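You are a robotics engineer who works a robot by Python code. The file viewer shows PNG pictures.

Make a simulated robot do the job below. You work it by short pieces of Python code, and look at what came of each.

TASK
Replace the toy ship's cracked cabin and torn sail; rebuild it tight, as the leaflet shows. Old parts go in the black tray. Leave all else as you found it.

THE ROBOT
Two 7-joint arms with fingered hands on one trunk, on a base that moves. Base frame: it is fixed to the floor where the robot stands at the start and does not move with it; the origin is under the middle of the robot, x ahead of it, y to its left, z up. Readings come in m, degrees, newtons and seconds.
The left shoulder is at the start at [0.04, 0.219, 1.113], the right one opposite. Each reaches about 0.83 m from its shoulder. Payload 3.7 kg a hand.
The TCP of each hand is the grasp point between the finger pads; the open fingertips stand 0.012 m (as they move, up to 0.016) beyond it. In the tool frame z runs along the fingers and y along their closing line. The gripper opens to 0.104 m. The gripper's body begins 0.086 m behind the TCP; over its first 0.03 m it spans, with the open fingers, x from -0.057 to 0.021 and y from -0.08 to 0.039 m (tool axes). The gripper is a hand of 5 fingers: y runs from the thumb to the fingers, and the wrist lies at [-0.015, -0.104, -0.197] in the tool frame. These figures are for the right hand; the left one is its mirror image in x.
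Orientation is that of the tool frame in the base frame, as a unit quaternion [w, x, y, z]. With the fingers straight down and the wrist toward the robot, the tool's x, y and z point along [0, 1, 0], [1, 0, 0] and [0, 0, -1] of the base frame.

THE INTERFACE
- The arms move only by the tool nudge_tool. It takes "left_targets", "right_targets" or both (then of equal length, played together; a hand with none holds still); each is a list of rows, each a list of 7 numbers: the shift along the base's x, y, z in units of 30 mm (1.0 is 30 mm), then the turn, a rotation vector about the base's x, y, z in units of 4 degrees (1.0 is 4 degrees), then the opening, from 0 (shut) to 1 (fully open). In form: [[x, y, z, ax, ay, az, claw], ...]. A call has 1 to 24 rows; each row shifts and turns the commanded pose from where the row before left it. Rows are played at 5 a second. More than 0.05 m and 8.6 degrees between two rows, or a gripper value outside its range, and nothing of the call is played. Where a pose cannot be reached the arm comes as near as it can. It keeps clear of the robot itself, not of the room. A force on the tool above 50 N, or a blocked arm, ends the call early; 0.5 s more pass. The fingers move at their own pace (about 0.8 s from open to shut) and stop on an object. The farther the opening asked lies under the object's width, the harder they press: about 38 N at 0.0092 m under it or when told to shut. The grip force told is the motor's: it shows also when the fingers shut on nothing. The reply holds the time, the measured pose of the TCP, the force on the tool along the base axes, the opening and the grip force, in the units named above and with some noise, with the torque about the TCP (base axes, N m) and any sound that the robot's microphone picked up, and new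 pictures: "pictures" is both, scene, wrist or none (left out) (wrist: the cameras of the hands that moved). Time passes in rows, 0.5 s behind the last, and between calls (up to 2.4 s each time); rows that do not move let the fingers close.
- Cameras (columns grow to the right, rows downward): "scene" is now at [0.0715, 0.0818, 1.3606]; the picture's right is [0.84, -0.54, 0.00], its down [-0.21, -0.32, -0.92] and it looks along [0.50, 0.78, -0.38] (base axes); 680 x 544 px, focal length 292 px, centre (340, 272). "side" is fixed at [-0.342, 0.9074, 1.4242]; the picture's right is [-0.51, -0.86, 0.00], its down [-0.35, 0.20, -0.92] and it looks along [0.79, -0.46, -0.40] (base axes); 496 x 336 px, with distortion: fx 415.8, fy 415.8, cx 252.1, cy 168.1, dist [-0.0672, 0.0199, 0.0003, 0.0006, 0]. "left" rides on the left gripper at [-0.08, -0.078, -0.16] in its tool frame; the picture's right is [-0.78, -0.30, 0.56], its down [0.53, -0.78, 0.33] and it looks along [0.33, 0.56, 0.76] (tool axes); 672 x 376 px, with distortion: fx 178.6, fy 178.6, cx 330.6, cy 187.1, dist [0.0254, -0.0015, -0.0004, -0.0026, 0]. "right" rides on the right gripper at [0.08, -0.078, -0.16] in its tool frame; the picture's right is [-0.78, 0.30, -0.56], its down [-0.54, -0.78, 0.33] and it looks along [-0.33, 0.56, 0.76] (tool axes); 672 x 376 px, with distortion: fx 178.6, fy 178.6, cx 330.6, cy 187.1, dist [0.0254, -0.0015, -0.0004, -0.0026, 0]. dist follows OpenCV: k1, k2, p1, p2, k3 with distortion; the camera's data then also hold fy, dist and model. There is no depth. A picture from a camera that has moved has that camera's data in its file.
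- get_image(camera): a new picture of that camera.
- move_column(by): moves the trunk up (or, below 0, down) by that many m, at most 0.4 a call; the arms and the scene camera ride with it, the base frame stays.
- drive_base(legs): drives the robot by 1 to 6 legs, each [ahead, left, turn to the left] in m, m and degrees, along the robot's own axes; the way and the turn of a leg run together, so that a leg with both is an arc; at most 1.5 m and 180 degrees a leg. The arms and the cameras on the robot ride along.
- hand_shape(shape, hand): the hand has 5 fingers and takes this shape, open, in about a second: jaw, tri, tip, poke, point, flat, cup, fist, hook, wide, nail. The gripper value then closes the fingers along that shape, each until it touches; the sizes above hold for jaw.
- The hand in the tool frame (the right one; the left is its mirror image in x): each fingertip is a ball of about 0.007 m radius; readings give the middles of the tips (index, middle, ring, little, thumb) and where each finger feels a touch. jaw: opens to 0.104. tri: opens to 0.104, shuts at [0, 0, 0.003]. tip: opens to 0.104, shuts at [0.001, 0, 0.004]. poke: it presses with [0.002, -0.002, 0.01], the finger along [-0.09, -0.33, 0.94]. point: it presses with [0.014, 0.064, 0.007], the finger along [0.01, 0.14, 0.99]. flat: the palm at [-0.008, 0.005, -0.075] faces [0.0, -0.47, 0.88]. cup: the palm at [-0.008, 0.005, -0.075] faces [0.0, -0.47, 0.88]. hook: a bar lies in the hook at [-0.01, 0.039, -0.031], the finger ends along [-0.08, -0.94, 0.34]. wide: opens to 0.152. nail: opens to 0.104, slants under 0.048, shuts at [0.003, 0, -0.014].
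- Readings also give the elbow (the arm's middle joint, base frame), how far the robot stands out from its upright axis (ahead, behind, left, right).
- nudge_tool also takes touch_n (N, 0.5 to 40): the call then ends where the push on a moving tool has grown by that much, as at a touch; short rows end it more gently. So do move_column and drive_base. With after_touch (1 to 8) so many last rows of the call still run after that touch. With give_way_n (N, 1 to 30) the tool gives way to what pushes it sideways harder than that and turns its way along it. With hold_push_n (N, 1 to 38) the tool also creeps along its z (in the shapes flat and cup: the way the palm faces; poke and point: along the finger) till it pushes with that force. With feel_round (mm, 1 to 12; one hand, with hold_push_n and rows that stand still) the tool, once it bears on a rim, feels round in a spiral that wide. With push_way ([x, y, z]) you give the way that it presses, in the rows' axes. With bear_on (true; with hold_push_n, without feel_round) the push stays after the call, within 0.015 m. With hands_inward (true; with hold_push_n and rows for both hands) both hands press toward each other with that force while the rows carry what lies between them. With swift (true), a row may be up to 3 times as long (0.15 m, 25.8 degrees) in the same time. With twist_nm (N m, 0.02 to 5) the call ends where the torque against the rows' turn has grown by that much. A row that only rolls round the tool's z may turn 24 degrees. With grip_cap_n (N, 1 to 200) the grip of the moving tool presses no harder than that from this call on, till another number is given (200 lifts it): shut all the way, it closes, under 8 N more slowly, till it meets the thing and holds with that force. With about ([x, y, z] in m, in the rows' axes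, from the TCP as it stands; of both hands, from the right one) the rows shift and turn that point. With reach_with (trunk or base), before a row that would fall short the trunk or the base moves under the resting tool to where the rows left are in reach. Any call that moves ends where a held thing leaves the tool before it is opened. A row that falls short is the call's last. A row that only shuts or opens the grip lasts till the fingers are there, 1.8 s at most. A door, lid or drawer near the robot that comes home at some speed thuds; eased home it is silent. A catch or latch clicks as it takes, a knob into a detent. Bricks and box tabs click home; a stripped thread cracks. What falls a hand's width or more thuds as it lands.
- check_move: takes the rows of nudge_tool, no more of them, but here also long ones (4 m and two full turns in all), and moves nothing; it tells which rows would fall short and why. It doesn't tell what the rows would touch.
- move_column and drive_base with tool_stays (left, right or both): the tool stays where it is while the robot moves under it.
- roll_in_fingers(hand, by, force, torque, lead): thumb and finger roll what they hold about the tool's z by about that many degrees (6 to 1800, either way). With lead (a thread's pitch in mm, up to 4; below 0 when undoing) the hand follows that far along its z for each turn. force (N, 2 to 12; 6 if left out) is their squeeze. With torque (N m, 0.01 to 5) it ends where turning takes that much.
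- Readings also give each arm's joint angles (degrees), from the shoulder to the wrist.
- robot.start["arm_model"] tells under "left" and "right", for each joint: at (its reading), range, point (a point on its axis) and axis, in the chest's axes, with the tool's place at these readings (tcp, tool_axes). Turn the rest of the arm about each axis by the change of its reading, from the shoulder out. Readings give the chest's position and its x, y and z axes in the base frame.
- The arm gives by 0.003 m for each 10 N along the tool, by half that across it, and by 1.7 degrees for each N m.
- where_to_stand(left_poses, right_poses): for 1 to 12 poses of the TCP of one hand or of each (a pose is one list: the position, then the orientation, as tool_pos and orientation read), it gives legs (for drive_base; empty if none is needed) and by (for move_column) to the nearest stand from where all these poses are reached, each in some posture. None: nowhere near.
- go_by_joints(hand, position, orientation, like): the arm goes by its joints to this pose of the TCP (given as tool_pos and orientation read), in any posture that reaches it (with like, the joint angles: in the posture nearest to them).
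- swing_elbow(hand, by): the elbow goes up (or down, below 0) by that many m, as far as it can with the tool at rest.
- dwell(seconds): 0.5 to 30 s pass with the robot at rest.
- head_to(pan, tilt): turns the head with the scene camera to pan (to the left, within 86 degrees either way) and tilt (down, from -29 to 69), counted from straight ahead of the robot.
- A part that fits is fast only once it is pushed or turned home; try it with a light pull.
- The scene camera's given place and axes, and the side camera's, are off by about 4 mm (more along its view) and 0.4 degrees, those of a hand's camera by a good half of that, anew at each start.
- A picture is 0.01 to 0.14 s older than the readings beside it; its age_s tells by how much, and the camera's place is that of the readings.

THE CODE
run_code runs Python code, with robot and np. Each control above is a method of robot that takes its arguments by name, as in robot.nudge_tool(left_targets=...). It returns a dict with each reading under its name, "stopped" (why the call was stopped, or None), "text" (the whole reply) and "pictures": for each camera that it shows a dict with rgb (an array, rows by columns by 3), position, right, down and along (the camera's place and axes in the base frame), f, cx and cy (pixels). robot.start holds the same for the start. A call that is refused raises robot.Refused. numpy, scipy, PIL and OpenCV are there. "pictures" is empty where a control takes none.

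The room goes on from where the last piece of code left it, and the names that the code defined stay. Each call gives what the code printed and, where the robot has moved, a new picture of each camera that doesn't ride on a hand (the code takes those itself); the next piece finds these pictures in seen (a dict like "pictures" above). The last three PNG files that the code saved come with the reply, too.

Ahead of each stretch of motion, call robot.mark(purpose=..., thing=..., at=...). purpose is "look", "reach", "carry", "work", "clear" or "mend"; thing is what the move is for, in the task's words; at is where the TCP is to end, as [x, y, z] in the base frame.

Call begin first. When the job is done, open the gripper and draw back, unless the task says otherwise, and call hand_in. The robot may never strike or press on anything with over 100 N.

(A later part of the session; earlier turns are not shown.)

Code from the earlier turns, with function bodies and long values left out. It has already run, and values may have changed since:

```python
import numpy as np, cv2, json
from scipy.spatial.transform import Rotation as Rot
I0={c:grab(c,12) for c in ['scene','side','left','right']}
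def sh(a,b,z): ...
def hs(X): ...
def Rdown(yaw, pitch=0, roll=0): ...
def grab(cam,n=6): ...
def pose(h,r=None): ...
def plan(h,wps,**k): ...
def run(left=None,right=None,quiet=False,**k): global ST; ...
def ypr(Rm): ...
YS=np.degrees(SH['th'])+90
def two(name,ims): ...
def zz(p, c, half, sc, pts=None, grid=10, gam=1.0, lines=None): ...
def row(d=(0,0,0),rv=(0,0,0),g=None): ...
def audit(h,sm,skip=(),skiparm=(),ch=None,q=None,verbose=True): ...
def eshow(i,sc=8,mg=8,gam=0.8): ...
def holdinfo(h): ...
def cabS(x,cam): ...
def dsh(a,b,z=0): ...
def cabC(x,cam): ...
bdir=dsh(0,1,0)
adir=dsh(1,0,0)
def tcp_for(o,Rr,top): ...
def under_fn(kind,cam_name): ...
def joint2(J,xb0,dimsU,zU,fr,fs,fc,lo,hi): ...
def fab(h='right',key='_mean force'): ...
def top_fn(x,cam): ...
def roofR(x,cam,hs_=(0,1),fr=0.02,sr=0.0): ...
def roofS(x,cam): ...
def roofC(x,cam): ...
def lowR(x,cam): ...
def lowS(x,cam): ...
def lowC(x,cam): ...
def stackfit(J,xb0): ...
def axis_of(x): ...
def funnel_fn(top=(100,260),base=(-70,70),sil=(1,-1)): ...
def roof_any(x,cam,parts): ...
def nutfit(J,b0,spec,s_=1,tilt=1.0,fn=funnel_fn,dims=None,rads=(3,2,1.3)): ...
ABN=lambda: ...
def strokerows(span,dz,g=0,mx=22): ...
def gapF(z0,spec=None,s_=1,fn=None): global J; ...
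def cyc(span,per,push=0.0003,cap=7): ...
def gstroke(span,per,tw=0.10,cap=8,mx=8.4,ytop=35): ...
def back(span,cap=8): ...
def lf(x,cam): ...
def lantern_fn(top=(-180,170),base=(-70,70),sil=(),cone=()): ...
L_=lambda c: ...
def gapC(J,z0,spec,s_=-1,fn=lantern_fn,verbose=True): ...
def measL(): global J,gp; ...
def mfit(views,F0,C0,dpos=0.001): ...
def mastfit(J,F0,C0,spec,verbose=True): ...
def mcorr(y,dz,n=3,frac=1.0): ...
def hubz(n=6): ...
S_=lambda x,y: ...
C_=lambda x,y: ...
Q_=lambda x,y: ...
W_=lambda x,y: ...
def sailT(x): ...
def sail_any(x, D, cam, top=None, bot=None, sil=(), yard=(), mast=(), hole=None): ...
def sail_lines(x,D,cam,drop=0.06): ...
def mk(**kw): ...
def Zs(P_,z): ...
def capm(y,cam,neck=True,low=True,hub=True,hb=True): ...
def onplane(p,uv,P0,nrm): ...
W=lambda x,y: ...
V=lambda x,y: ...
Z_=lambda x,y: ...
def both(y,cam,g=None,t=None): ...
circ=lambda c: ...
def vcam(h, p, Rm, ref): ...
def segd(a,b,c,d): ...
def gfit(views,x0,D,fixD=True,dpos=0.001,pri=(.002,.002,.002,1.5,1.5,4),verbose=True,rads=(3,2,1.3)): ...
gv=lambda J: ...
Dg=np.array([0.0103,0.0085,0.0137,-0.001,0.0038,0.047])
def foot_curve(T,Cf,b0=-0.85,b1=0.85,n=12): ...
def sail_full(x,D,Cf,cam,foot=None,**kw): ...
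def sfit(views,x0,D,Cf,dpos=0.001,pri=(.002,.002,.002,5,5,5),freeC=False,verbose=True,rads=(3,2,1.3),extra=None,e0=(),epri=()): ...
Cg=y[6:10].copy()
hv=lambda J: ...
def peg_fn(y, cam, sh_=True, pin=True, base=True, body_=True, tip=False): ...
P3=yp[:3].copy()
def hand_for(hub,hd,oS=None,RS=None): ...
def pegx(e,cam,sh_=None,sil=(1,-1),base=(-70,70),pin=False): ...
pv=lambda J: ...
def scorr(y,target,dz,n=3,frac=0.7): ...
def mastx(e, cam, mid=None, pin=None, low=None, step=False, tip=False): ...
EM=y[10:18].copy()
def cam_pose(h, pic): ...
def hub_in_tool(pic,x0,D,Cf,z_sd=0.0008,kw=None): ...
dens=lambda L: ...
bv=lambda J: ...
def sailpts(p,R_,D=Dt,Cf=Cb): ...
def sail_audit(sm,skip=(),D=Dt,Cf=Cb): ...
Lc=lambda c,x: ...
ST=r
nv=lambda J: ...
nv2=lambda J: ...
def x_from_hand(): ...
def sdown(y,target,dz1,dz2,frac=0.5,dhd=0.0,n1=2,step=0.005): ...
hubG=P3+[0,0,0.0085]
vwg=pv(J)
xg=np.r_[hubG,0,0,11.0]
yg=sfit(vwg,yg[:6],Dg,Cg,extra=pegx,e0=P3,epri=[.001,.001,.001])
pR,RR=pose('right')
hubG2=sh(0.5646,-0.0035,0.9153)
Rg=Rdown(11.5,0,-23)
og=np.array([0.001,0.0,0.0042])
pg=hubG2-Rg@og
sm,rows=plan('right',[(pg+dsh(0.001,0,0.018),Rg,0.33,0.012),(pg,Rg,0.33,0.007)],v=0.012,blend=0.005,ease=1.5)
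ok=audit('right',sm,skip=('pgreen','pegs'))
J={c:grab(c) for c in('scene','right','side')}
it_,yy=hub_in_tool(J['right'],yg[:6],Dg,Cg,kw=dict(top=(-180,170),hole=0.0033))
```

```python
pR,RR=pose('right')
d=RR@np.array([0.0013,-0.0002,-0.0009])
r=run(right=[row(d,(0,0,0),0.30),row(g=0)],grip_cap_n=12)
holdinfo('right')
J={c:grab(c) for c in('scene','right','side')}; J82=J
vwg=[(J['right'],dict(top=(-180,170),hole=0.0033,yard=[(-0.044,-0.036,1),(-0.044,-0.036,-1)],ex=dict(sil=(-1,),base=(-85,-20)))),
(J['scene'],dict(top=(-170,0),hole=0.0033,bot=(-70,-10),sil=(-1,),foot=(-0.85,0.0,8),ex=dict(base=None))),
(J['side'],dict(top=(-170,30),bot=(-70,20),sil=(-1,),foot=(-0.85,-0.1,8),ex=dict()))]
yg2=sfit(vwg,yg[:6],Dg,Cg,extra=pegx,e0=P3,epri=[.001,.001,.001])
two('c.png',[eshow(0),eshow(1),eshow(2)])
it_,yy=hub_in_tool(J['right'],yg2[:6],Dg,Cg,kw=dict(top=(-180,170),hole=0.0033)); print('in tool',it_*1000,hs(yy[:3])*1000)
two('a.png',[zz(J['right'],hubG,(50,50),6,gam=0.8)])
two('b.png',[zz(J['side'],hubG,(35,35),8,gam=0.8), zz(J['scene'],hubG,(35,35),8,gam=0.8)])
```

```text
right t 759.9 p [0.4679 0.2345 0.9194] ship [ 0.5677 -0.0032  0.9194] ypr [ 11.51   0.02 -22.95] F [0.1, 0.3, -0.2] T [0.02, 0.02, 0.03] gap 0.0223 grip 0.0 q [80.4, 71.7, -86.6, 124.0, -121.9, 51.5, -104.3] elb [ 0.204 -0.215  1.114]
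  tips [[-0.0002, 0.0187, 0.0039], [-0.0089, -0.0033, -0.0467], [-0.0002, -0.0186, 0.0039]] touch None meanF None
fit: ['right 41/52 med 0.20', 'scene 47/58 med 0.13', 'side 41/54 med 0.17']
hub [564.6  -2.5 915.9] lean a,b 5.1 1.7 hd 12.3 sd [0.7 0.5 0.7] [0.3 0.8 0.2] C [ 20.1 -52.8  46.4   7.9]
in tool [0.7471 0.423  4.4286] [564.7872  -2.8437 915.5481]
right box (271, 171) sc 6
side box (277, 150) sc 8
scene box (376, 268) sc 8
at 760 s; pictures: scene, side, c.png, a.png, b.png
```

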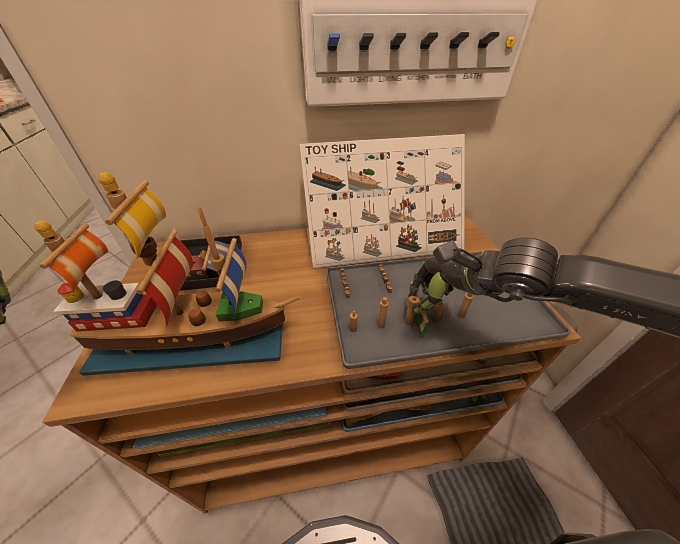

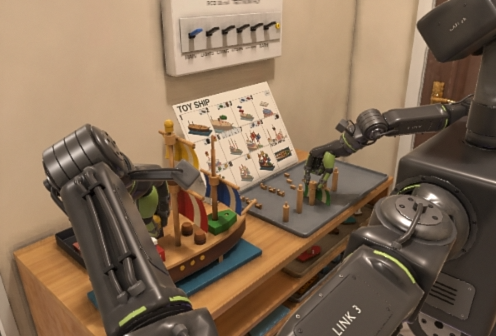

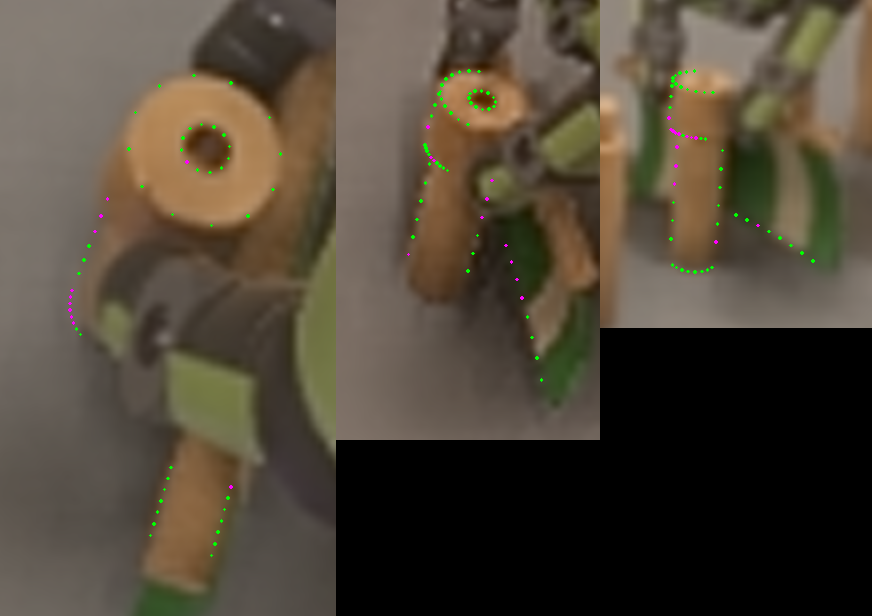

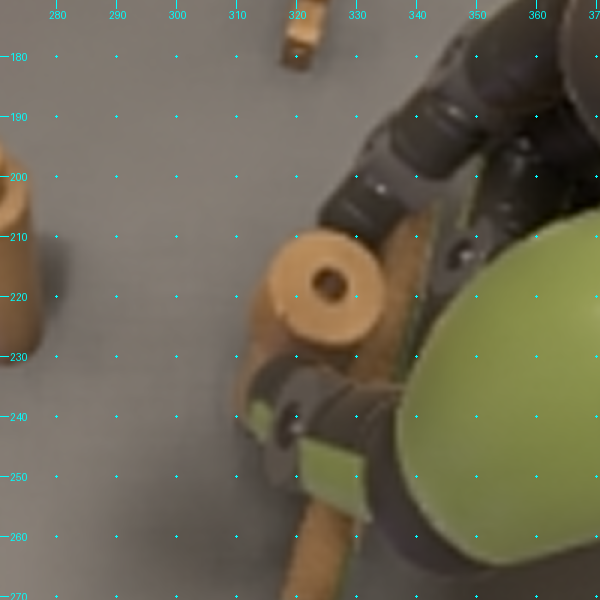

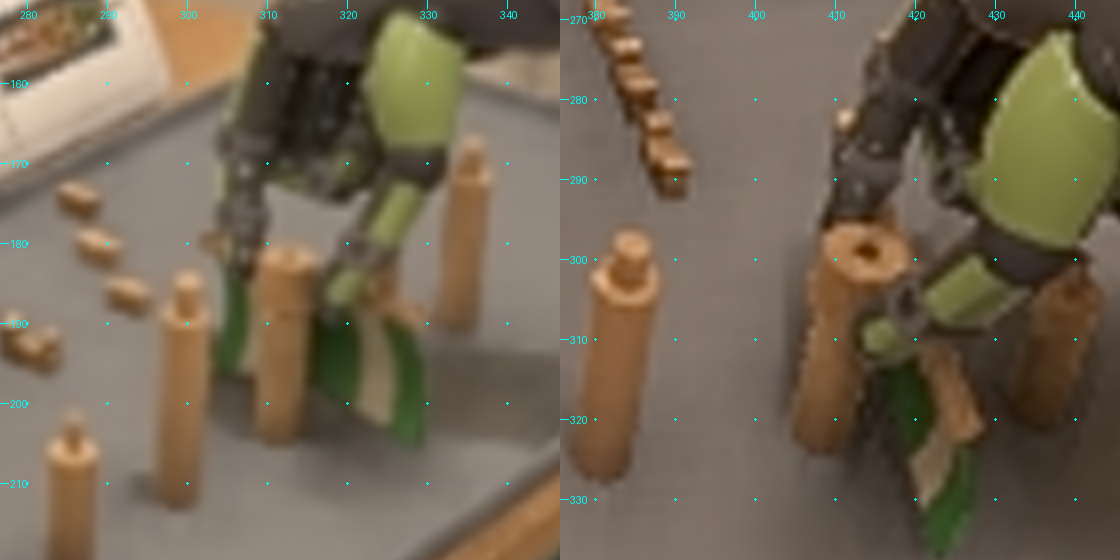

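```python
r=run(right=[row(g=0)]*2,grip_cap_n=12)
holdinfo('right')
J={c:grab(c) for c in('scene','right','side')}; J83=J
vwg=[(J['right'],dict(top=(-180,170),hole=0.0033,yard=[(-0.044,-0.036,1),(-0.044,-0.036,-1)])),
(J['scene'],dict(top=(-170,0),hole=0.0033,bot=(-70,-10),sil=(-1,),foot=(-0.85,0.0,8))),
(J['side'],dict(top=(-170,30),bot=(-70,20),sil=(-1,),foot=(-0.85,-0.1,8),ex=dict()))]
yg2=sfit(vwg,yg2[:6],Dg,Cg,extra=pegx,e0=P3,epri=[.001,.001,.001])
two('c.png',[eshow(0),eshow(1),eshow(2)])
it_,yy=hub_in_tool(J['right'],yg2[:6],Dg,Cg,kw=dict(top=(-180,170),hole=0.0033)); print('in tool',it_*1000,hs(yy[:3])*1000)
two('a.png',[zz(J['right'],hubG,(50,50),6,gam=0.8)])
```

```text
right t 760.9 p [0.4668 0.2331 0.9205] ship [ 0.5688 -0.0046  0.9205] ypr [ 11.51   0.02 -22.95] F [-0.8, -0.8, 0.1] T [-0.01, -0.01, 0.02] gap 0.0173 grip 5.5 q [80.4, 71.7, -86.6, 124.0, -121.9, 51.5, -104.4] elb [ 0.204 -0.215  1.114]
  tips [[0.0006, 0.0149, 0.0038], [-0.0078, -0.0036, -0.0521], [-0.0003, -0.0152, 0.0028]] touch [[0.0017, 0.0105, 0.004], None, None, None, [0.0007, -0.0102, 0.0029]] meanF [-0.16, -0.36, 0.01]
fit: ['right 35/38 med 0.08', 'scene 38/46 med 0.17', 'side 43/54 med 0.14']
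hub [564.8  -2.  915.5] lean a,b 2.1 1.7 hd 13.8 sd [0.8 0.6 0.8] [0.3 0.9 0.2] C [ 20.1 -52.8  46.4   7.9]
in tool [1.2587 0.9749 4.9394] [564.6945  -2.4767 915.2849]
right box (270, 171) sc 6
at 761 s; pictures: scene, side, c.png, a.png
```

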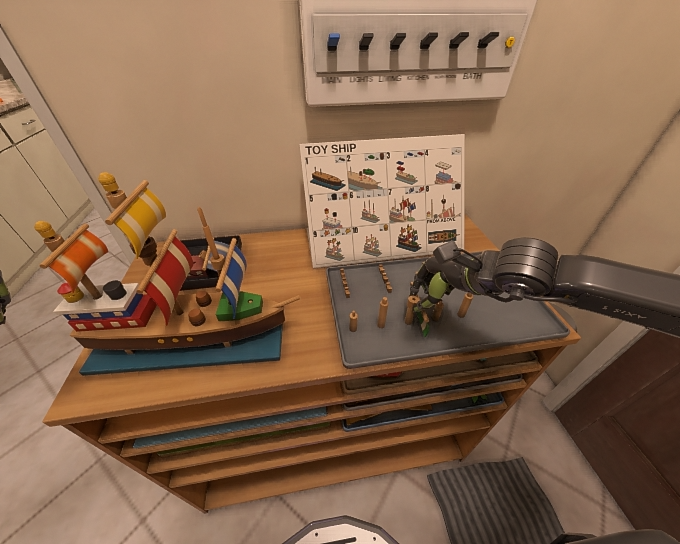

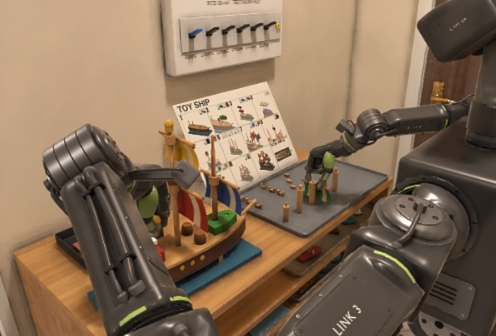

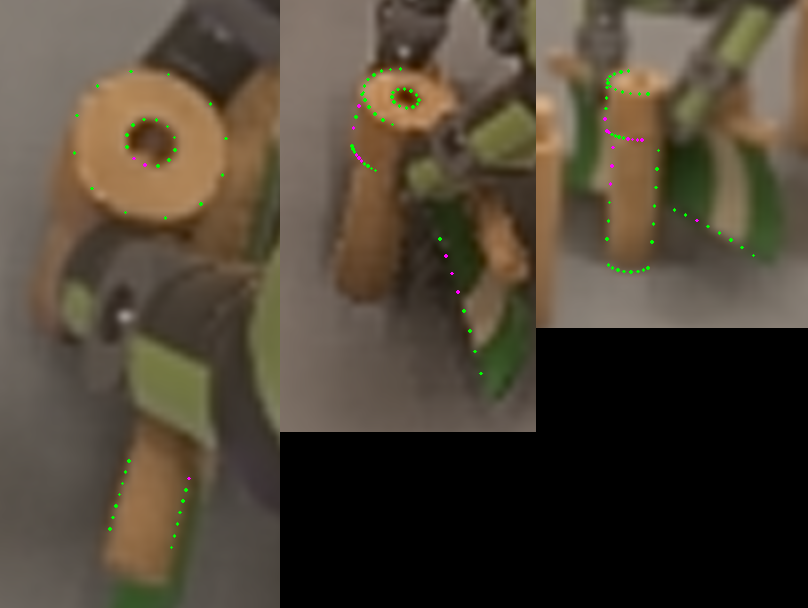

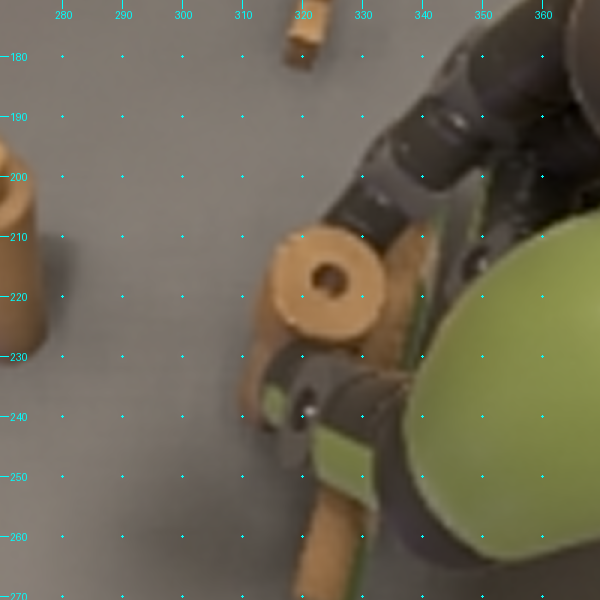

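```python
pR,RR=pose('right')
oS=np.array([0.0012,0.0005,0.0048])
yt=yg2[:6].copy()
# true lean a is about 1.5 deg lower than fitted
Rs=Rot.from_rotvec(np.radians(-1.5)*np.r_[bdir]).as_matrix()@sailT(yt)[1]
print('lean',np.degrees(np.arcsin(Rs[:,2]@adir)),np.degrees(np.arcsin(Rs[:,2]@bdir)))
RS_=RR.T@Rs
pH,RH=hand_for(sh(0.2195,-0.0006,1.161),YS); print(hs(pH),ypr(RH))
robot.mark(purpose='carry',thing='green sail back onto the fore mast',at=[float(v) for v in pH+[0,0,-0.039]])
r=run(right=[row((0,0,0.0045),(0,0,0),0)]*5,touch_n=3.0)
holdinfo('right')
if not r['stopped']:
    p1,R1=pose('right')
    wps=[(p1+[0,0,0.07],R1,0,0.025),(pH+dsh(0.17,0,-0.03),RH,0),(pH+dsh(0.05,0,0.015),RH,0,0.03),(pH+dsh(0.0,0,0.008),RH,0,0.02),(pH,RH,0,0.008)]
    sm,rows=plan('right',wps,v=0.035,blend=0.03)
    ok=audit('right',sm,skip=('pgreen','pegs','foremast')); print(sail_audit(sm,skip=('pgreen','foremast'),D=Dg,Cf=Cg))
    for p_,R__,g_ in sm: print(np.round(hs(p_+R__@oS),4),np.round(ypr(R__)))
```

```text
lean 0.619075292162177 1.713352558934326
[ 0.2224 -0.0013  1.165 ] [ 11.72   1.76 -22.41]
right t 762.2 p [0.4676 0.2346 0.9425] ship [ 0.5675 -0.0035  0.9425] ypr [ 11.51   0.02 -22.95] F [-0.8, -0.7, -1.4] T [0.01, -0.01, 0.0] gap 0.0185 grip 5.1 q [82.8, 71.9, -84.8, 124.4, -118.0, 54.2, -105.9] elb [ 0.206 -0.213  1.12 ]
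  tips [[0.0005, 0.0166, 0.0034], [-0.0071, -0.0019, -0.0573], [0.0014, -0.0144, 0.003]] touch [[0.0018, 0.0117, 0.0046], None, None, None, [0.001, -0.0107, 0.0037]] meanF None
right 20 rows; hand (0.055, 'little', 'peg5', 0) arm (0.171, 'fore2', 'peg5', 0) ikerr 0.0000 q [ 113    5  -78   86 -107   84  -84] margin [57 28 63 20 47 29 63] elbow [0.38 0.07 1.26]
(0.008, 'pegs', 1)
[ 0.5646 -0.0029  0.9433] [ 12.   0. -23.]
[ 0.5646 -0.0029  0.9575] [ 12.   0. -23.]
[ 0.5646 -0.0029  0.9813] [ 12.   0. -23.]
[ 0.5613 -0.0028  1.0044] [ 12.   0. -23.]
[ 0.5414 -0.0026  1.0247] [ 12.   0. -23.]
[ 0.5143 -0.0022  1.0437] [ 12.   1. -23.]
[ 0.487  -0.0019  1.0628] [ 12.   1. -23.]
[ 0.4598 -0.0015  1.0818] [ 12.   1. -23.]
[ 0.4326 -0.0012  1.1008] [ 12.   1. -23.]
[ 0.4054 -0.0008  1.1197] [ 12.   2. -22.]
[ 0.3785 -0.0006  1.1347] [ 12.   2. -22.]
[ 0.3518 -0.0006  1.1451] [ 12.   2. -22.]
[ 0.3251 -0.0006  1.1551] [ 12.   2. -22.]
[ 0.2985 -0.0006  1.1651] [ 12.   2. -22.]
[ 0.2729 -0.0006  1.1733] [ 12.   2. -22.]
[ 0.2523 -0.0006  1.1736] [ 12.   2. -22.]
[ 0.2336 -0.0006  1.1709] [ 12.   2. -22.]
[ 0.2208 -0.0006  1.1667] [ 12.   2. -22.]
[ 0.2195 -0.0006  1.1625] [ 12.   2. -22.]
[ 0.2195 -0.0006  1.161 ] [ 12.   2. -22.]
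at 762 s; pictures: scene, side
```

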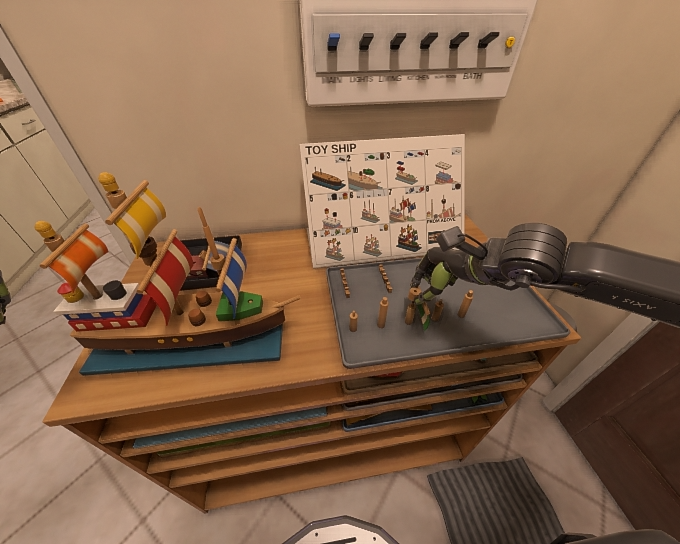

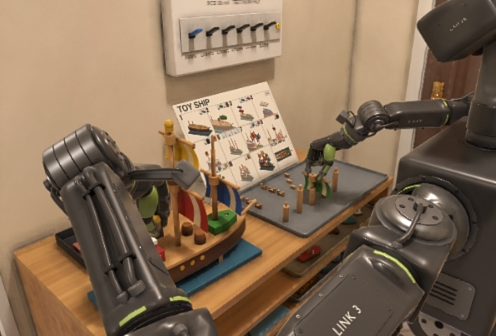

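```python
J={c:grab(c) for c in('scene','right','side')}; J84=J
vwg=[(J['right'],dict(top=(-180,170),hole=0.0033,yard=[(-0.044,-0.036,1),(-0.044,-0.036,-1)])),
(J['scene'],dict(top=(-170,0),hole=0.0033,bot=(-70,-10),sil=(-1,),foot=(-0.85,0.0,8))),
(J['side'],dict(top=(-170,30),bot=(-70,20),sil=(-1,),foot=(-0.85,-0.1,8)))]
y3=sfit(vwg,x_from_hand(),Dg,Cg)
it_,yy=hub_in_tool(J['right'],np.r_[x_from_hand()[:3],y3[3:6]],Dg,Cg,kw=dict(top=(-180,170),hole=0.0033)); print('in tool',it_*1000,hs(yy[:3])*1000)
ax=sailT(y3)[1][:,2]
if ok and abs(np.degrees(np.arcsin(ax@adir))-1.5)<5 and np.linalg.norm(it_-oS)<0.003:
    r=run(right=rows); holdinfo('right')
    J={c:grab(c) for c in('scene','left','right','side')}; J85=J
    pR,RR=pose('right'); hub0=pR+RR@oS; print(hs(hub0))
    two('a.png',[zz(J['left'],hub0-[0,0,0.015],(45,40),7,gam=0.8), zz(J['right'],hub0,(45,45),7,gam=0.8)])
    two('b.png',[zz(J['side'],hub0-[0,0,0.02],(40,40),8,gam=0.8), zz(J['scene'],hub0-[0,0,0.02],(40,40),8,gam=0.8)])
```

```text
fit: ['right 30/38 med 0.11', 'scene 42/46 med 0.17', 'side 31/34 med 0.22']
hub [563.2  -1.7 938.2] lean a,b 4.6 1.9 hd 14.7 sd [0.9 0.6 0.9] [0.3 0.8 0.3] C [ 20.1 -52.8  46.4   7.9]
in tool [2.1783 1.0366 4.532 ] [562.7817  -2.5493 938.1574]
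right t 766.7 p [0.3871 0.5723 1.1641] ship [ 0.2204 -0.0001  1.1641] ypr [ 11.88   1.46 -22.56] F [-0.1, -0.3, -0.2] T [-0.01, 0.0, 0.03] gap 0.0177 grip 7.8 q [113.4, 5.7, -78.7, 86.3, -106.0, 83.5, -84.3] elb [0.378 0.067 1.262]
  tips [[0.0013, 0.0156, 0.0041], [-0.0081, -0.002, -0.059], [0.0002, -0.0152, 0.0026]] touch [[0.0016, 0.011, 0.004], None, None, None, [0.0016, -0.0096, 0.0031]] meanF None
[0.2175 0.0006 1.1601]
left box (264, 44) sc 7
right box (276, 175) sc 7
side box (170, 97) sc 8
scene box (158, 168) sc 8
at 767 s; pictures: scene, side, a.png, b.png
```

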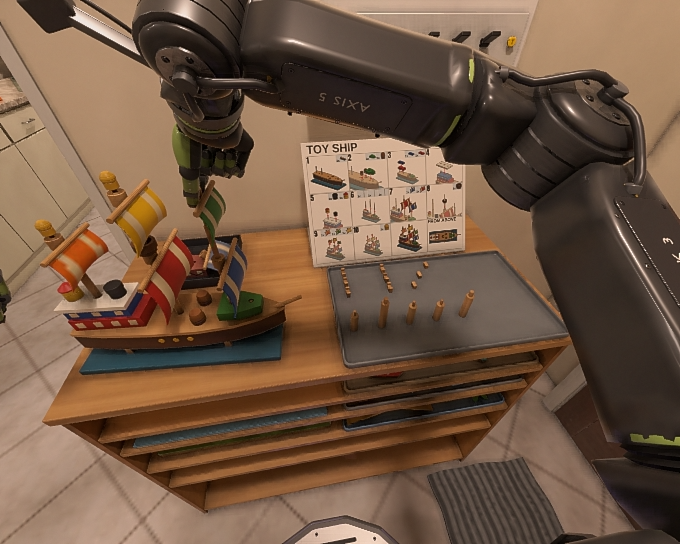

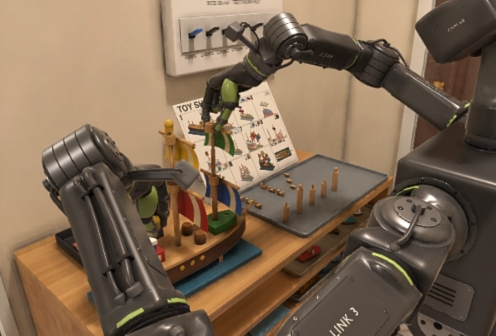

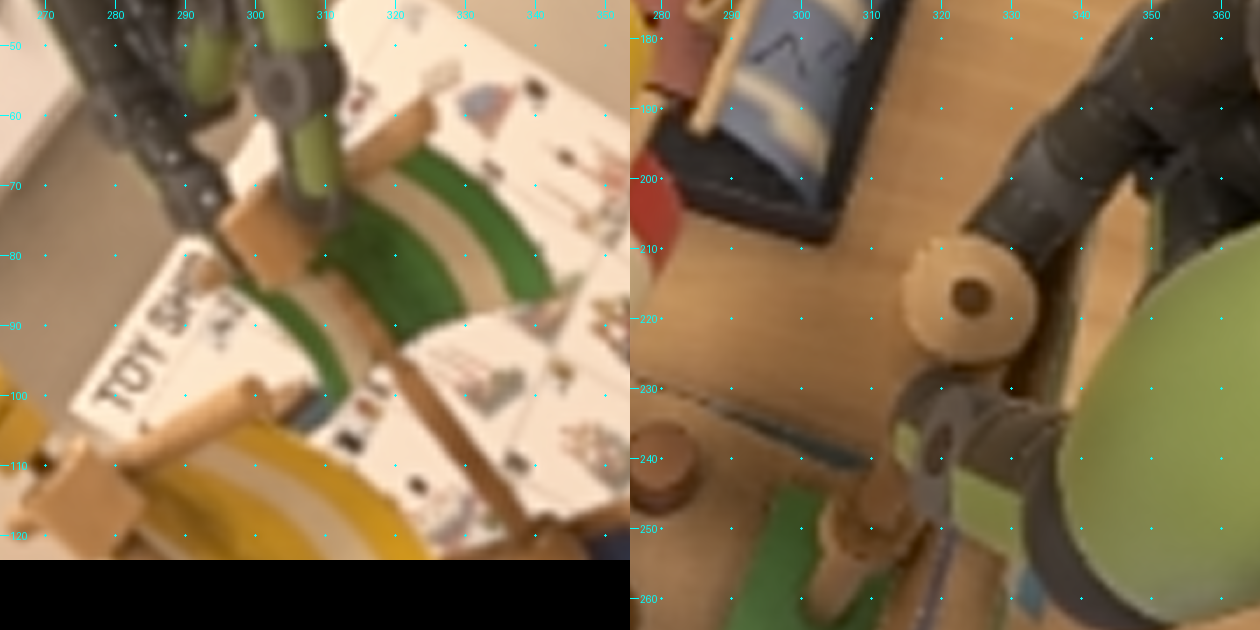

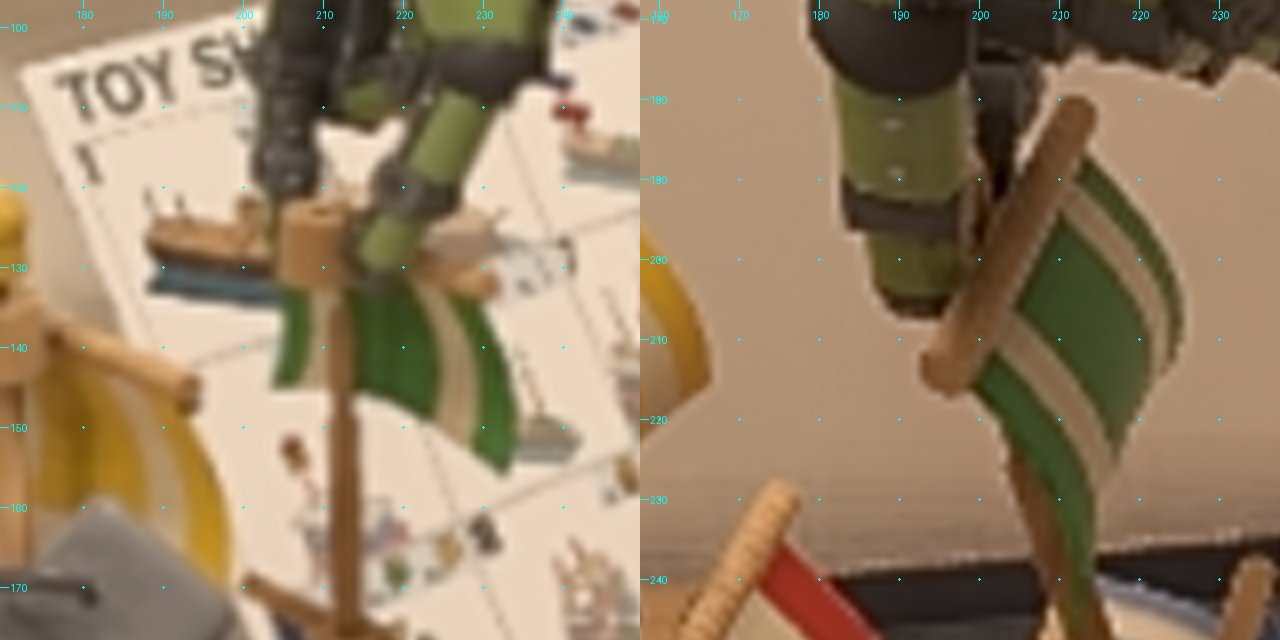

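```python
def gv(J): return [(J['right'],dict(top=(-180,170),hole=0.0033,yard=[(-0.044,-0.036,1),(-0.044,-0.036,-1)])),
 (J['scene'],dict(yard=[(-0.044,-0.015,1),(-0.044,-0.025,-1),(0.02,0.044,1),(0.02,0.044,-1)],ex=dict(mid=(1.09,1.112,-1)))),
 (J['left'],dict(bot=(-70,50),yard=[(-0.044,-0.028,1),(-0.044,-0.028,-1)],foot=(-0.85,-0.1,8),ex=dict(mid=(1.065,1.11),pin=(1.122,1.14),tip=True))),
 (J['side'],dict(bot=(-70,20),top=(-80,20),sil=(-1,),yard=[(-0.044,-0.03,1),(-0.044,-0.03,-1)],foot=(-0.85,-0.1,8),ex=dict(mid=(1.065,1.11),pin=(1.12,1.14))))]
def gfit(J,x0=None,vw=None):
    y=sfit(vw or gv(J),x_from_hand() if x0 is None else x0,Dg,Cg,extra=mastx,e0=EM,epri=[.001,.001,.003,.003,.0002,.0002,.001,.001])
    e=y[10:]; top=np.array([e[0]+e[2]*0.0435,e[1]+e[3]*0.0435,e[7]]); T_,R_=sailT(y); B=T_(0,0,-0.0085)
    print('mast top',np.round(hs(top)*1000,1),'hub bottom',np.round(hs(B)*1000,1),'diff',np.round((hs(B)-hs(top))*1000,1), e)
    return y,top
y,top=gfit(J); y,top=gfit(J,y[:6])
two('a.png',[eshow(0),eshow(1)]); two('b.png',[eshow(2),eshow(3)])
it_,yy=hub_in_tool(J['right'],y[:6],Dg,Cg,kw=dict(top=(-180,170),hole=0.0033)); print('in tool',it_*1000,hs(yy[:3])*1000)
print('blue case: right-cam hub when centred on pin:', (217.7-0.5,-0.1+1.0))
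```

```text
fit: ['right 33/38 med 0.14', 'scene 29/35 med 0.20', 'left 53/61 med 0.10', 'side 71/74 med 0.10']
hub [ 218.3    2.3 1159.8] lean a,b 3.0 -0.7 hd 14.1 sd [0.8 0.5 0.5] [0.2 0.2 0.2] C [ 20.1 -52.8  46.4   7.9]
mast top [ 220.3   -0.9 1144.5] hub bottom [ 217.8    2.4 1151.3] diff [-2.4  3.3  6.8] [ 0.3863  0.5725 -0.0018 -0.0073  0.0042  0.0028  1.1166  1.1445]
fit: ['right 33/38 med 0.14', 'scene 29/35 med 0.24', 'left 52/61 med 0.10', 'side 71/74 med 0.10']
hub [ 218.4    2.6 1159.7] lean a,b 3.0 -0.8 hd 14.1 sd [0.8 0.5 0.5] [0.2 0.2 0.2] C [ 20.1 -52.8  46.4   7.9]
mast top [ 220.3   -0.9 1144.5] hub bottom [ 218.     2.7 1151.2] diff [-2.3  3.5  6.7] [ 0.3864  0.5725 -0.0018 -0.0073  0.0042  0.0028  1.1166  1.1445]
in tool [1.0425 1.9606 6.5205] [ 217.6648    2.3237 1159.1256]
blue case: right-cam hub when centred on pin: (217.2, 0.9)
at 767 s; pictures: a.png, b.png
```

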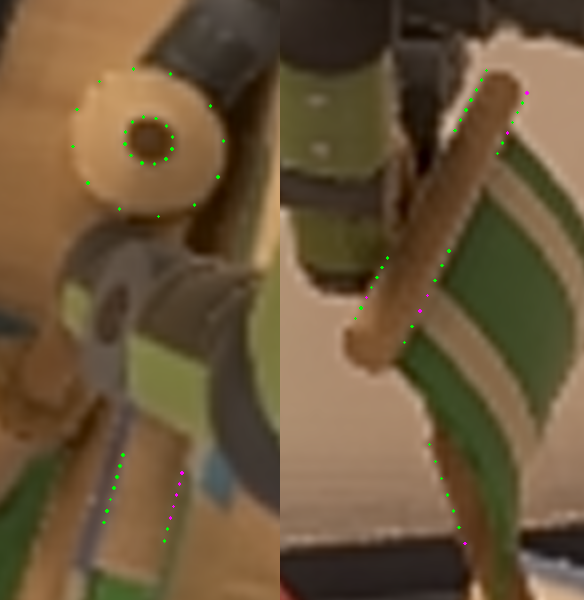

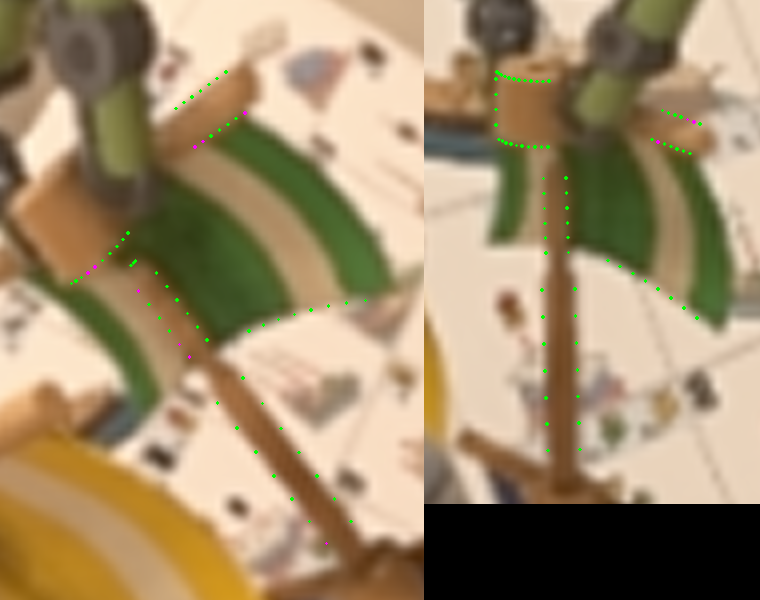

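```python
oS=it_.copy()
rows,ab=sdown(y,top,-0.0035,0,frac=0.55,dhd=0.0,n1=3)
r=run(right=rows,about=ab,touch_n=2.0)
J={c:grab(c) for c in('scene','left','right','side')}; J86=J
x0=y[:6].copy(); x0[:3]+=dsh(0.002,-0.0033,-0.0035); x0[3:5]*=0.45
y,top=gfit(J,x0); y,top=gfit(J,y[:6])
it_,yy=hub_in_tool(J['right'],y[:6],Dg,Cg,kw=dict(top=(-180,170),hole=0.0033)); print('in tool',it_*1000,hs(yy[:3])*1000)
hub0=y[:3]
two('a.png',[zz(J['left'],hub0-[0,0,0.012],(22,22),14,gam=0.8,grid=5), zz(J['side'],hub0-[0,0,0.012],(22,22),14,gam=0.8,grid=5)])
two('b.png',[zz(J['right'],hub0,(25,25),12,gam=0.7,grid=5), zz(J['scene'],hub0-[0,0,0.02],(30,30),10,gam=0.8)])
```

```text
right t 768.5 p [0.3831 0.5682 1.1609] ship [ 0.2234 -0.005   1.1609] ypr [ 11.91   1.21 -20.85] F [-0.2, -0.3, -0.1] T [0.06, 0.0, -0.03] gap 0.017 grip 12.1 q [113.7, 5.5, -79.0, 86.9, -105.4, 84.7, -84.5] elb [0.383 0.067 1.263]
fit: ['right 29/38 med 0.19', 'scene 29/35 med 0.25', 'left 47/61 med 0.11', 'side 61/74 med 0.15']
hub [ 220.5   -1.7 1156.1] lean a,b 1.6 -1.0 hd 13.1 sd [0.8 0.5 0.5] [0.2 0.2 0.2] C [ 20.1 -52.8  46.4   7.9]
mast top [ 220.4   -1.2 1145.2] hub bottom [ 220.3   -1.6 1147.6] diff [-0.1 -0.4  2.4] [ 0.3861  0.5724 -0.0022 -0.008   0.0042  0.0033  1.1166  1.1452]
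fit: ['right 29/38 med 0.19', 'scene 29/35 med 0.25', 'left 47/61 med 0.11', 'side 61/74 med 0.15']
hub [ 220.5   -1.9 1156.1] lean a,b 1.6 -1.0 hd 13.1 sd [0.8 0.5 0.5] [0.2 0.2 0.2] C [ 20.1 -52.8  46.4   7.9]
mast top [ 220.4   -1.2 1145.2] hub bottom [ 220.3   -1.7 1147.6] diff [-0.1 -0.5  2.4] [ 0.3861  0.5724 -0.0022 -0.0079  0.0042  0.0033  1.1166  1.1452]
in tool [1.6225 1.9562 6.3443] [ 219.8074   -2.8409 1155.8821]
left box (289, 61) sc 14
side box (190, 113) sc 14
right box (297, 194) sc 12
scene box (170, 181) sc 10
at 769 s; pictures: scene, side, a.png, b.png
```

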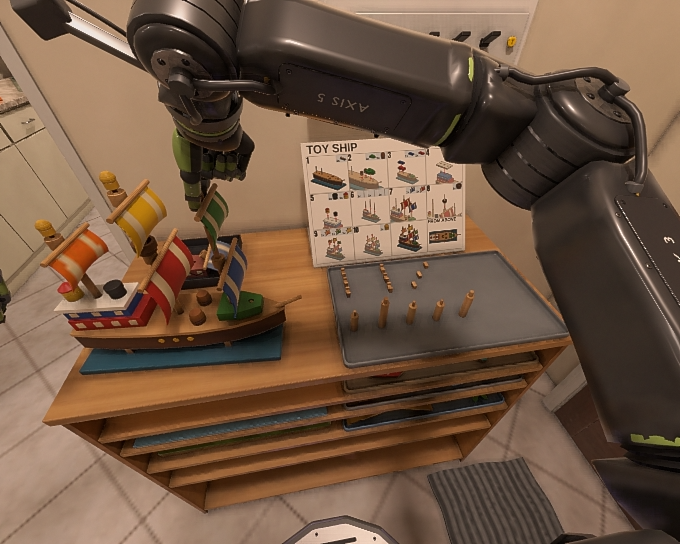

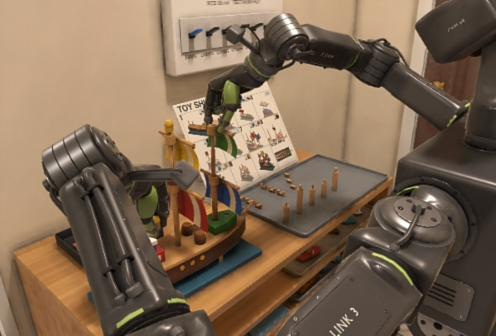

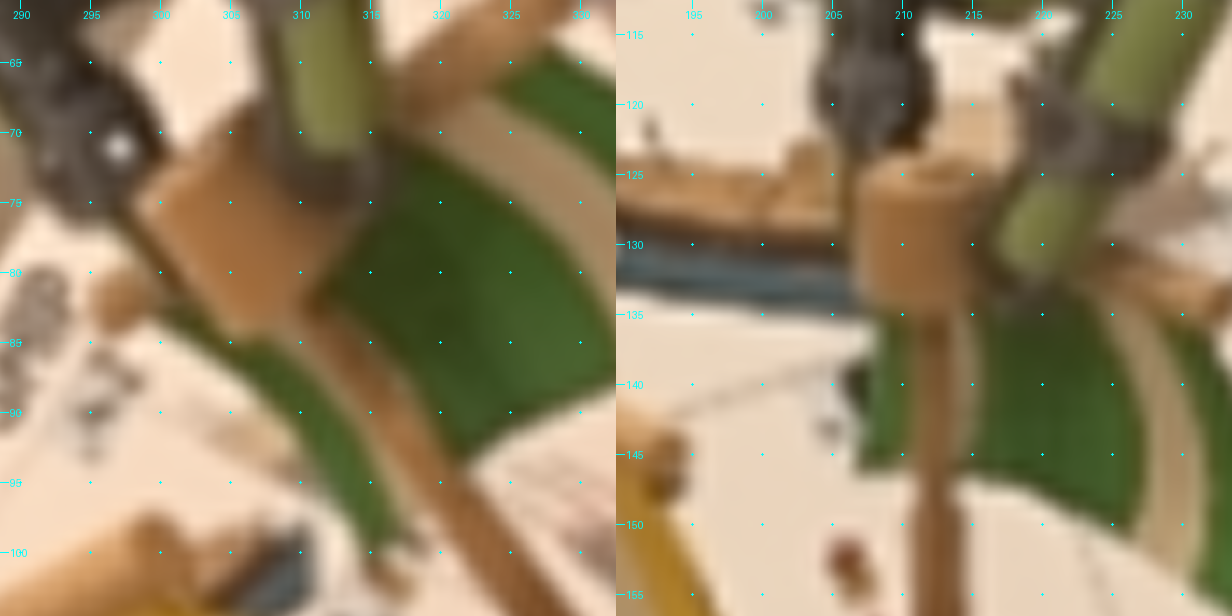

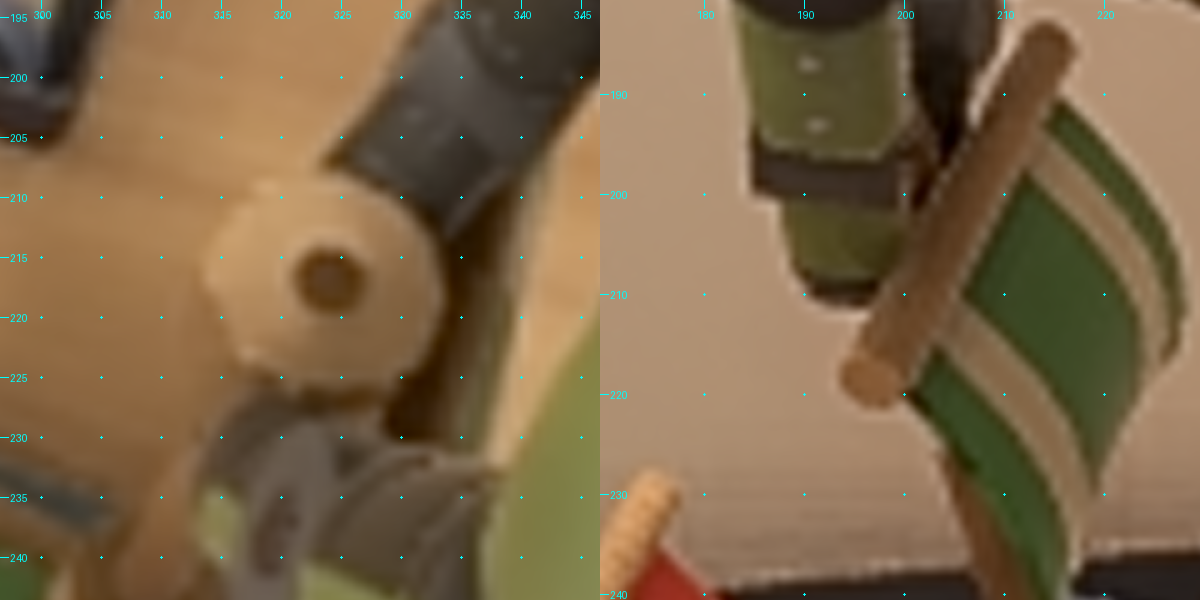

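```python
pR,RR=pose('right'); ab=[float(v) for v in RR@oS+[0,0,-0.0085]]
rows=[row(dsh(0.0,0.0004,-0.002),(0,0,0.7),0)]+[row((0,0,-0.002),(0,0,0),0)]*3+[row(dsh(0,0.00002,-0.004),(0,0,0),0)]*8
r=run(right=rows,about=ab,touch_n=2.5)
holdinfo('right')
J={c:grab(c) for c in('scene','left','right','side')}; J87=J
pR,RR=pose('right'); hub0=pR+RR@oS; print(hs(hub0))
two('a.png',[zz(J['left'],hub0-[0,0,0.0],(40,40),8,gam=0.8), zz(J['right'],hub0,(40,40),8,gam=0.8)])
two('b.png',[zz(J['side'],hub0-[0,0,0.0],(35,35),9,gam=0.8), zz(I0['side'],hub0-[0,0,0.0],(35,35),9,gam=0.8)])
```

```text
right t 771.6 p [0.3829 0.5673 1.1264] ship [ 0.2242 -0.0054  1.1264] ypr [ 12.52   1.08 -20.95] F [0.0, 0.2, -0.1] T [-0.03, 0.01, 0.0] gap 0.0162 grip 11.9 q [110.6, 6.6, -81.4, 90.8, -108.3, 82.5, -81.8] elb [0.387 0.059 1.245]
  STOPPED: stopped in row 12 (right hand): the force on the tool changed by as much as was asked; the commanded pose now lies on the row's line, as far along as the tool got
  extra {'stopped in row 12 (right hand)': "the force on the tool changed by as much as was asked; the commanded pose now lies on the row's line, as far along as the tool got"}
  tips [[0.0011, 0.0145, 0.0038], [-0.0081, -0.002, -0.059], [-0.0004, -0.0137, 0.0033]] touch [[0.0015, 0.0121, 0.0036], None, None, None, [0.0009, -0.0082, 0.0039]] meanF None
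[ 0.221  -0.0032  1.1207]
left box (280, 53) sc 8
right box (282, 180) sc 8
side box (178, 111) sc 9
side box (178, 111) sc 9
at 772 s; pictures: scene, side, a.png, b.png
```

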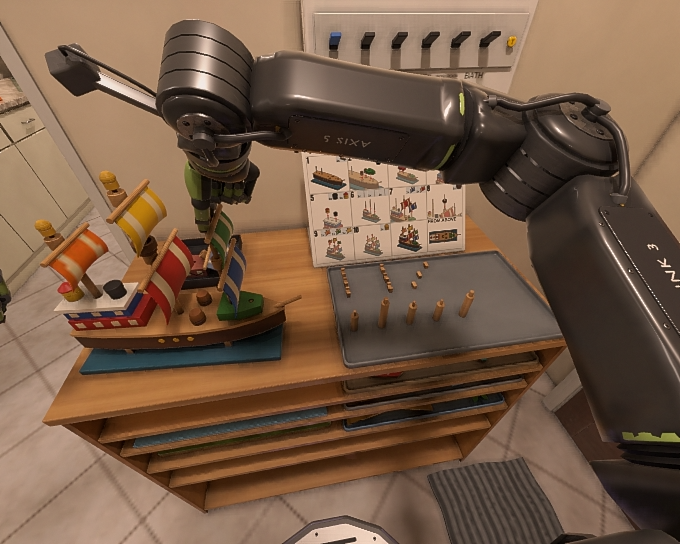

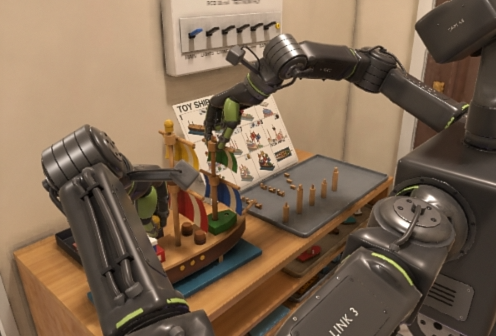

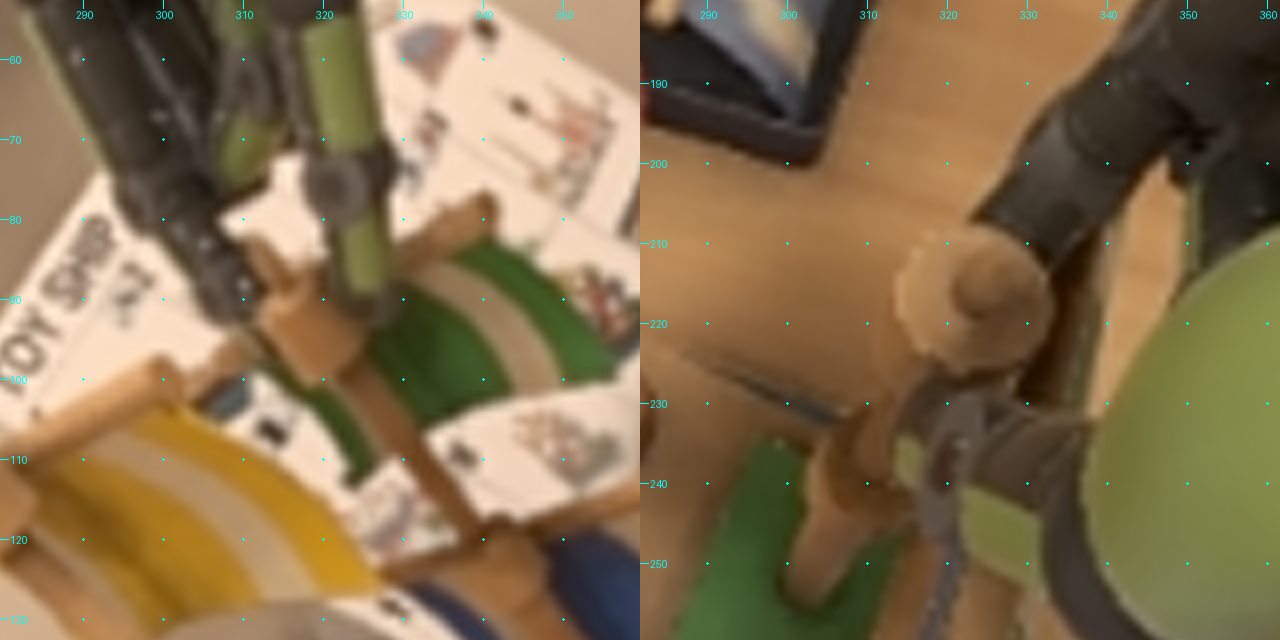

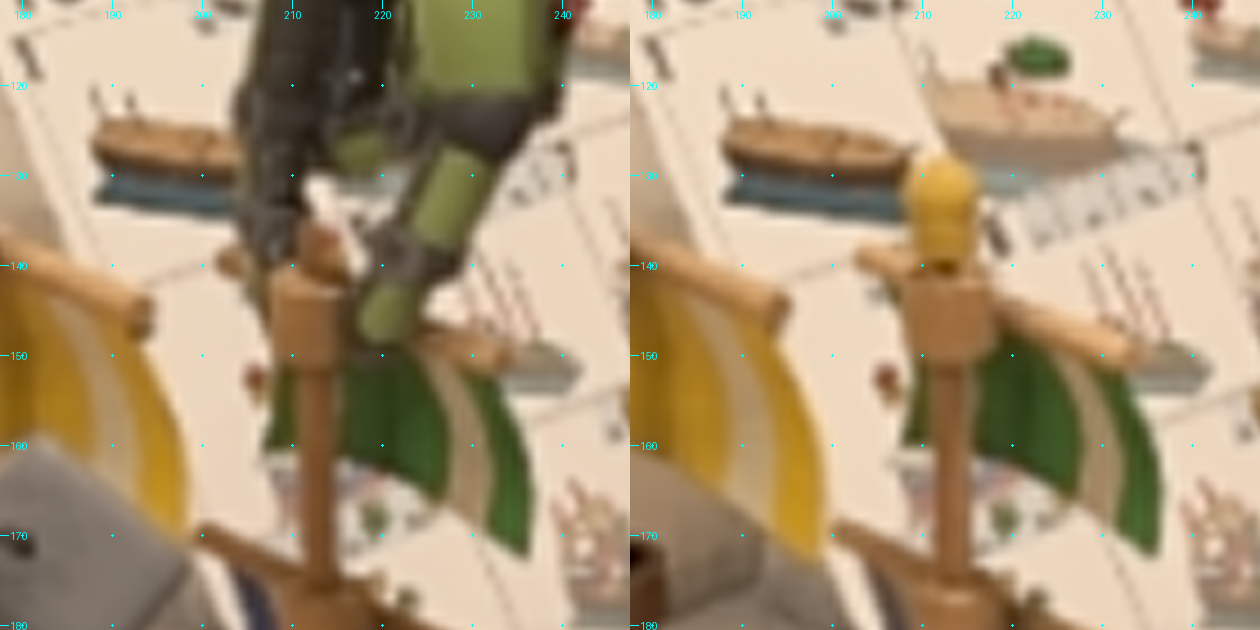

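```python
vw=[(J['right'],dict(top=(-180,170),yard=[(-0.044,-0.036,1),(-0.044,-0.036,-1)])),
 (J['scene'],dict(yard=[(-0.044,-0.015,1),(-0.044,-0.025,-1),(0.02,0.044,1),(0.02,0.044,-1)])),
 (J['left'],dict(bot=(-70,50),yard=[(-0.044,-0.028,1),(-0.044,-0.028,-1)],foot=(-0.85,-0.1,8),ex=dict(mid=(1.065,1.105)))),
 (J['side'],dict(bot=(-70,20),top=(-80,20),sil=(-1,),yard=[(-0.044,-0.03,1),(-0.044,-0.03,-1)],foot=(-0.85,-0.1,8),ex=dict(mid=(1.065,1.105))))]
x0=np.r_[sh(0.2205,-0.001,1.122),0,0,14]
y,top=gfit(J,x0,vw); y,top=gfit(J,y[:6],vw)
ygs=y[:6].copy()
pL,RL=pose('left'); oC=np.array([0.002,0.0012,-0.0053]); cb=pL+RL@oC; print(hs(pL),ypr(RL)); holdinfo('left')
two('a.png',[zz(J['left'],cb,(35,35),9,gam=0.8,pts=[cb]), zz(J['side'],cb,(35,35),9,gam=0.8,pts=[cb])])
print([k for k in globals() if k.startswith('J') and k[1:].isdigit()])
```

```text
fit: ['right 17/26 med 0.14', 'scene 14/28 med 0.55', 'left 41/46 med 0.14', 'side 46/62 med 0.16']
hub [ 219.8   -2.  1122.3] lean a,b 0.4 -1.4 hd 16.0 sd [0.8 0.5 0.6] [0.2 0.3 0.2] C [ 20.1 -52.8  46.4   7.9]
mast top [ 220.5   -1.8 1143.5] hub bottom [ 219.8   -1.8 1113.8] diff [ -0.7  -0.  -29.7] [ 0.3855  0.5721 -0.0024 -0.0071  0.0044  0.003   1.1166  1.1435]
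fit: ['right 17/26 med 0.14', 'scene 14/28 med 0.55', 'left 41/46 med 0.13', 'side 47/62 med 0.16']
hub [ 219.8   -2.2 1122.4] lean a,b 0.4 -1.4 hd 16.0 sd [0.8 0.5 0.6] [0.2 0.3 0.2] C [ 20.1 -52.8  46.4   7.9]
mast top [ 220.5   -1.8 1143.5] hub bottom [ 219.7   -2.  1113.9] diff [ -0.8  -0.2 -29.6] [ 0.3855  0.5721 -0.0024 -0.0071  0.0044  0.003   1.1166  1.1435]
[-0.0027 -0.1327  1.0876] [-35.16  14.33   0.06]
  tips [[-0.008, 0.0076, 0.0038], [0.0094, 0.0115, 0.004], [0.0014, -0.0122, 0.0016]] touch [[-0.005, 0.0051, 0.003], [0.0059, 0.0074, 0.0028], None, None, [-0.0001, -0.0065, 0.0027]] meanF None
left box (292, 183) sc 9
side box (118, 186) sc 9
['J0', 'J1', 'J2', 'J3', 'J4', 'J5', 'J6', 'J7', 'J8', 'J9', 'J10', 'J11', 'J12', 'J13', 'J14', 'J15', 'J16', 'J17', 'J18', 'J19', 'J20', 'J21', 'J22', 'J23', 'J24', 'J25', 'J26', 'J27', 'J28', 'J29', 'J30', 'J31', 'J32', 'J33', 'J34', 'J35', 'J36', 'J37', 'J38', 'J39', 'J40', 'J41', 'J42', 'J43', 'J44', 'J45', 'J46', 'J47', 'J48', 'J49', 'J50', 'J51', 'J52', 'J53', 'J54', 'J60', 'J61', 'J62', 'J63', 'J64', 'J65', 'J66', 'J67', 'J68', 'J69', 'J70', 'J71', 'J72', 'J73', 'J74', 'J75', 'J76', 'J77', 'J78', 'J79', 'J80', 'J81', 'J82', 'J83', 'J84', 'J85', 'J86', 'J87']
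at 772 s; pictures: a.png
```

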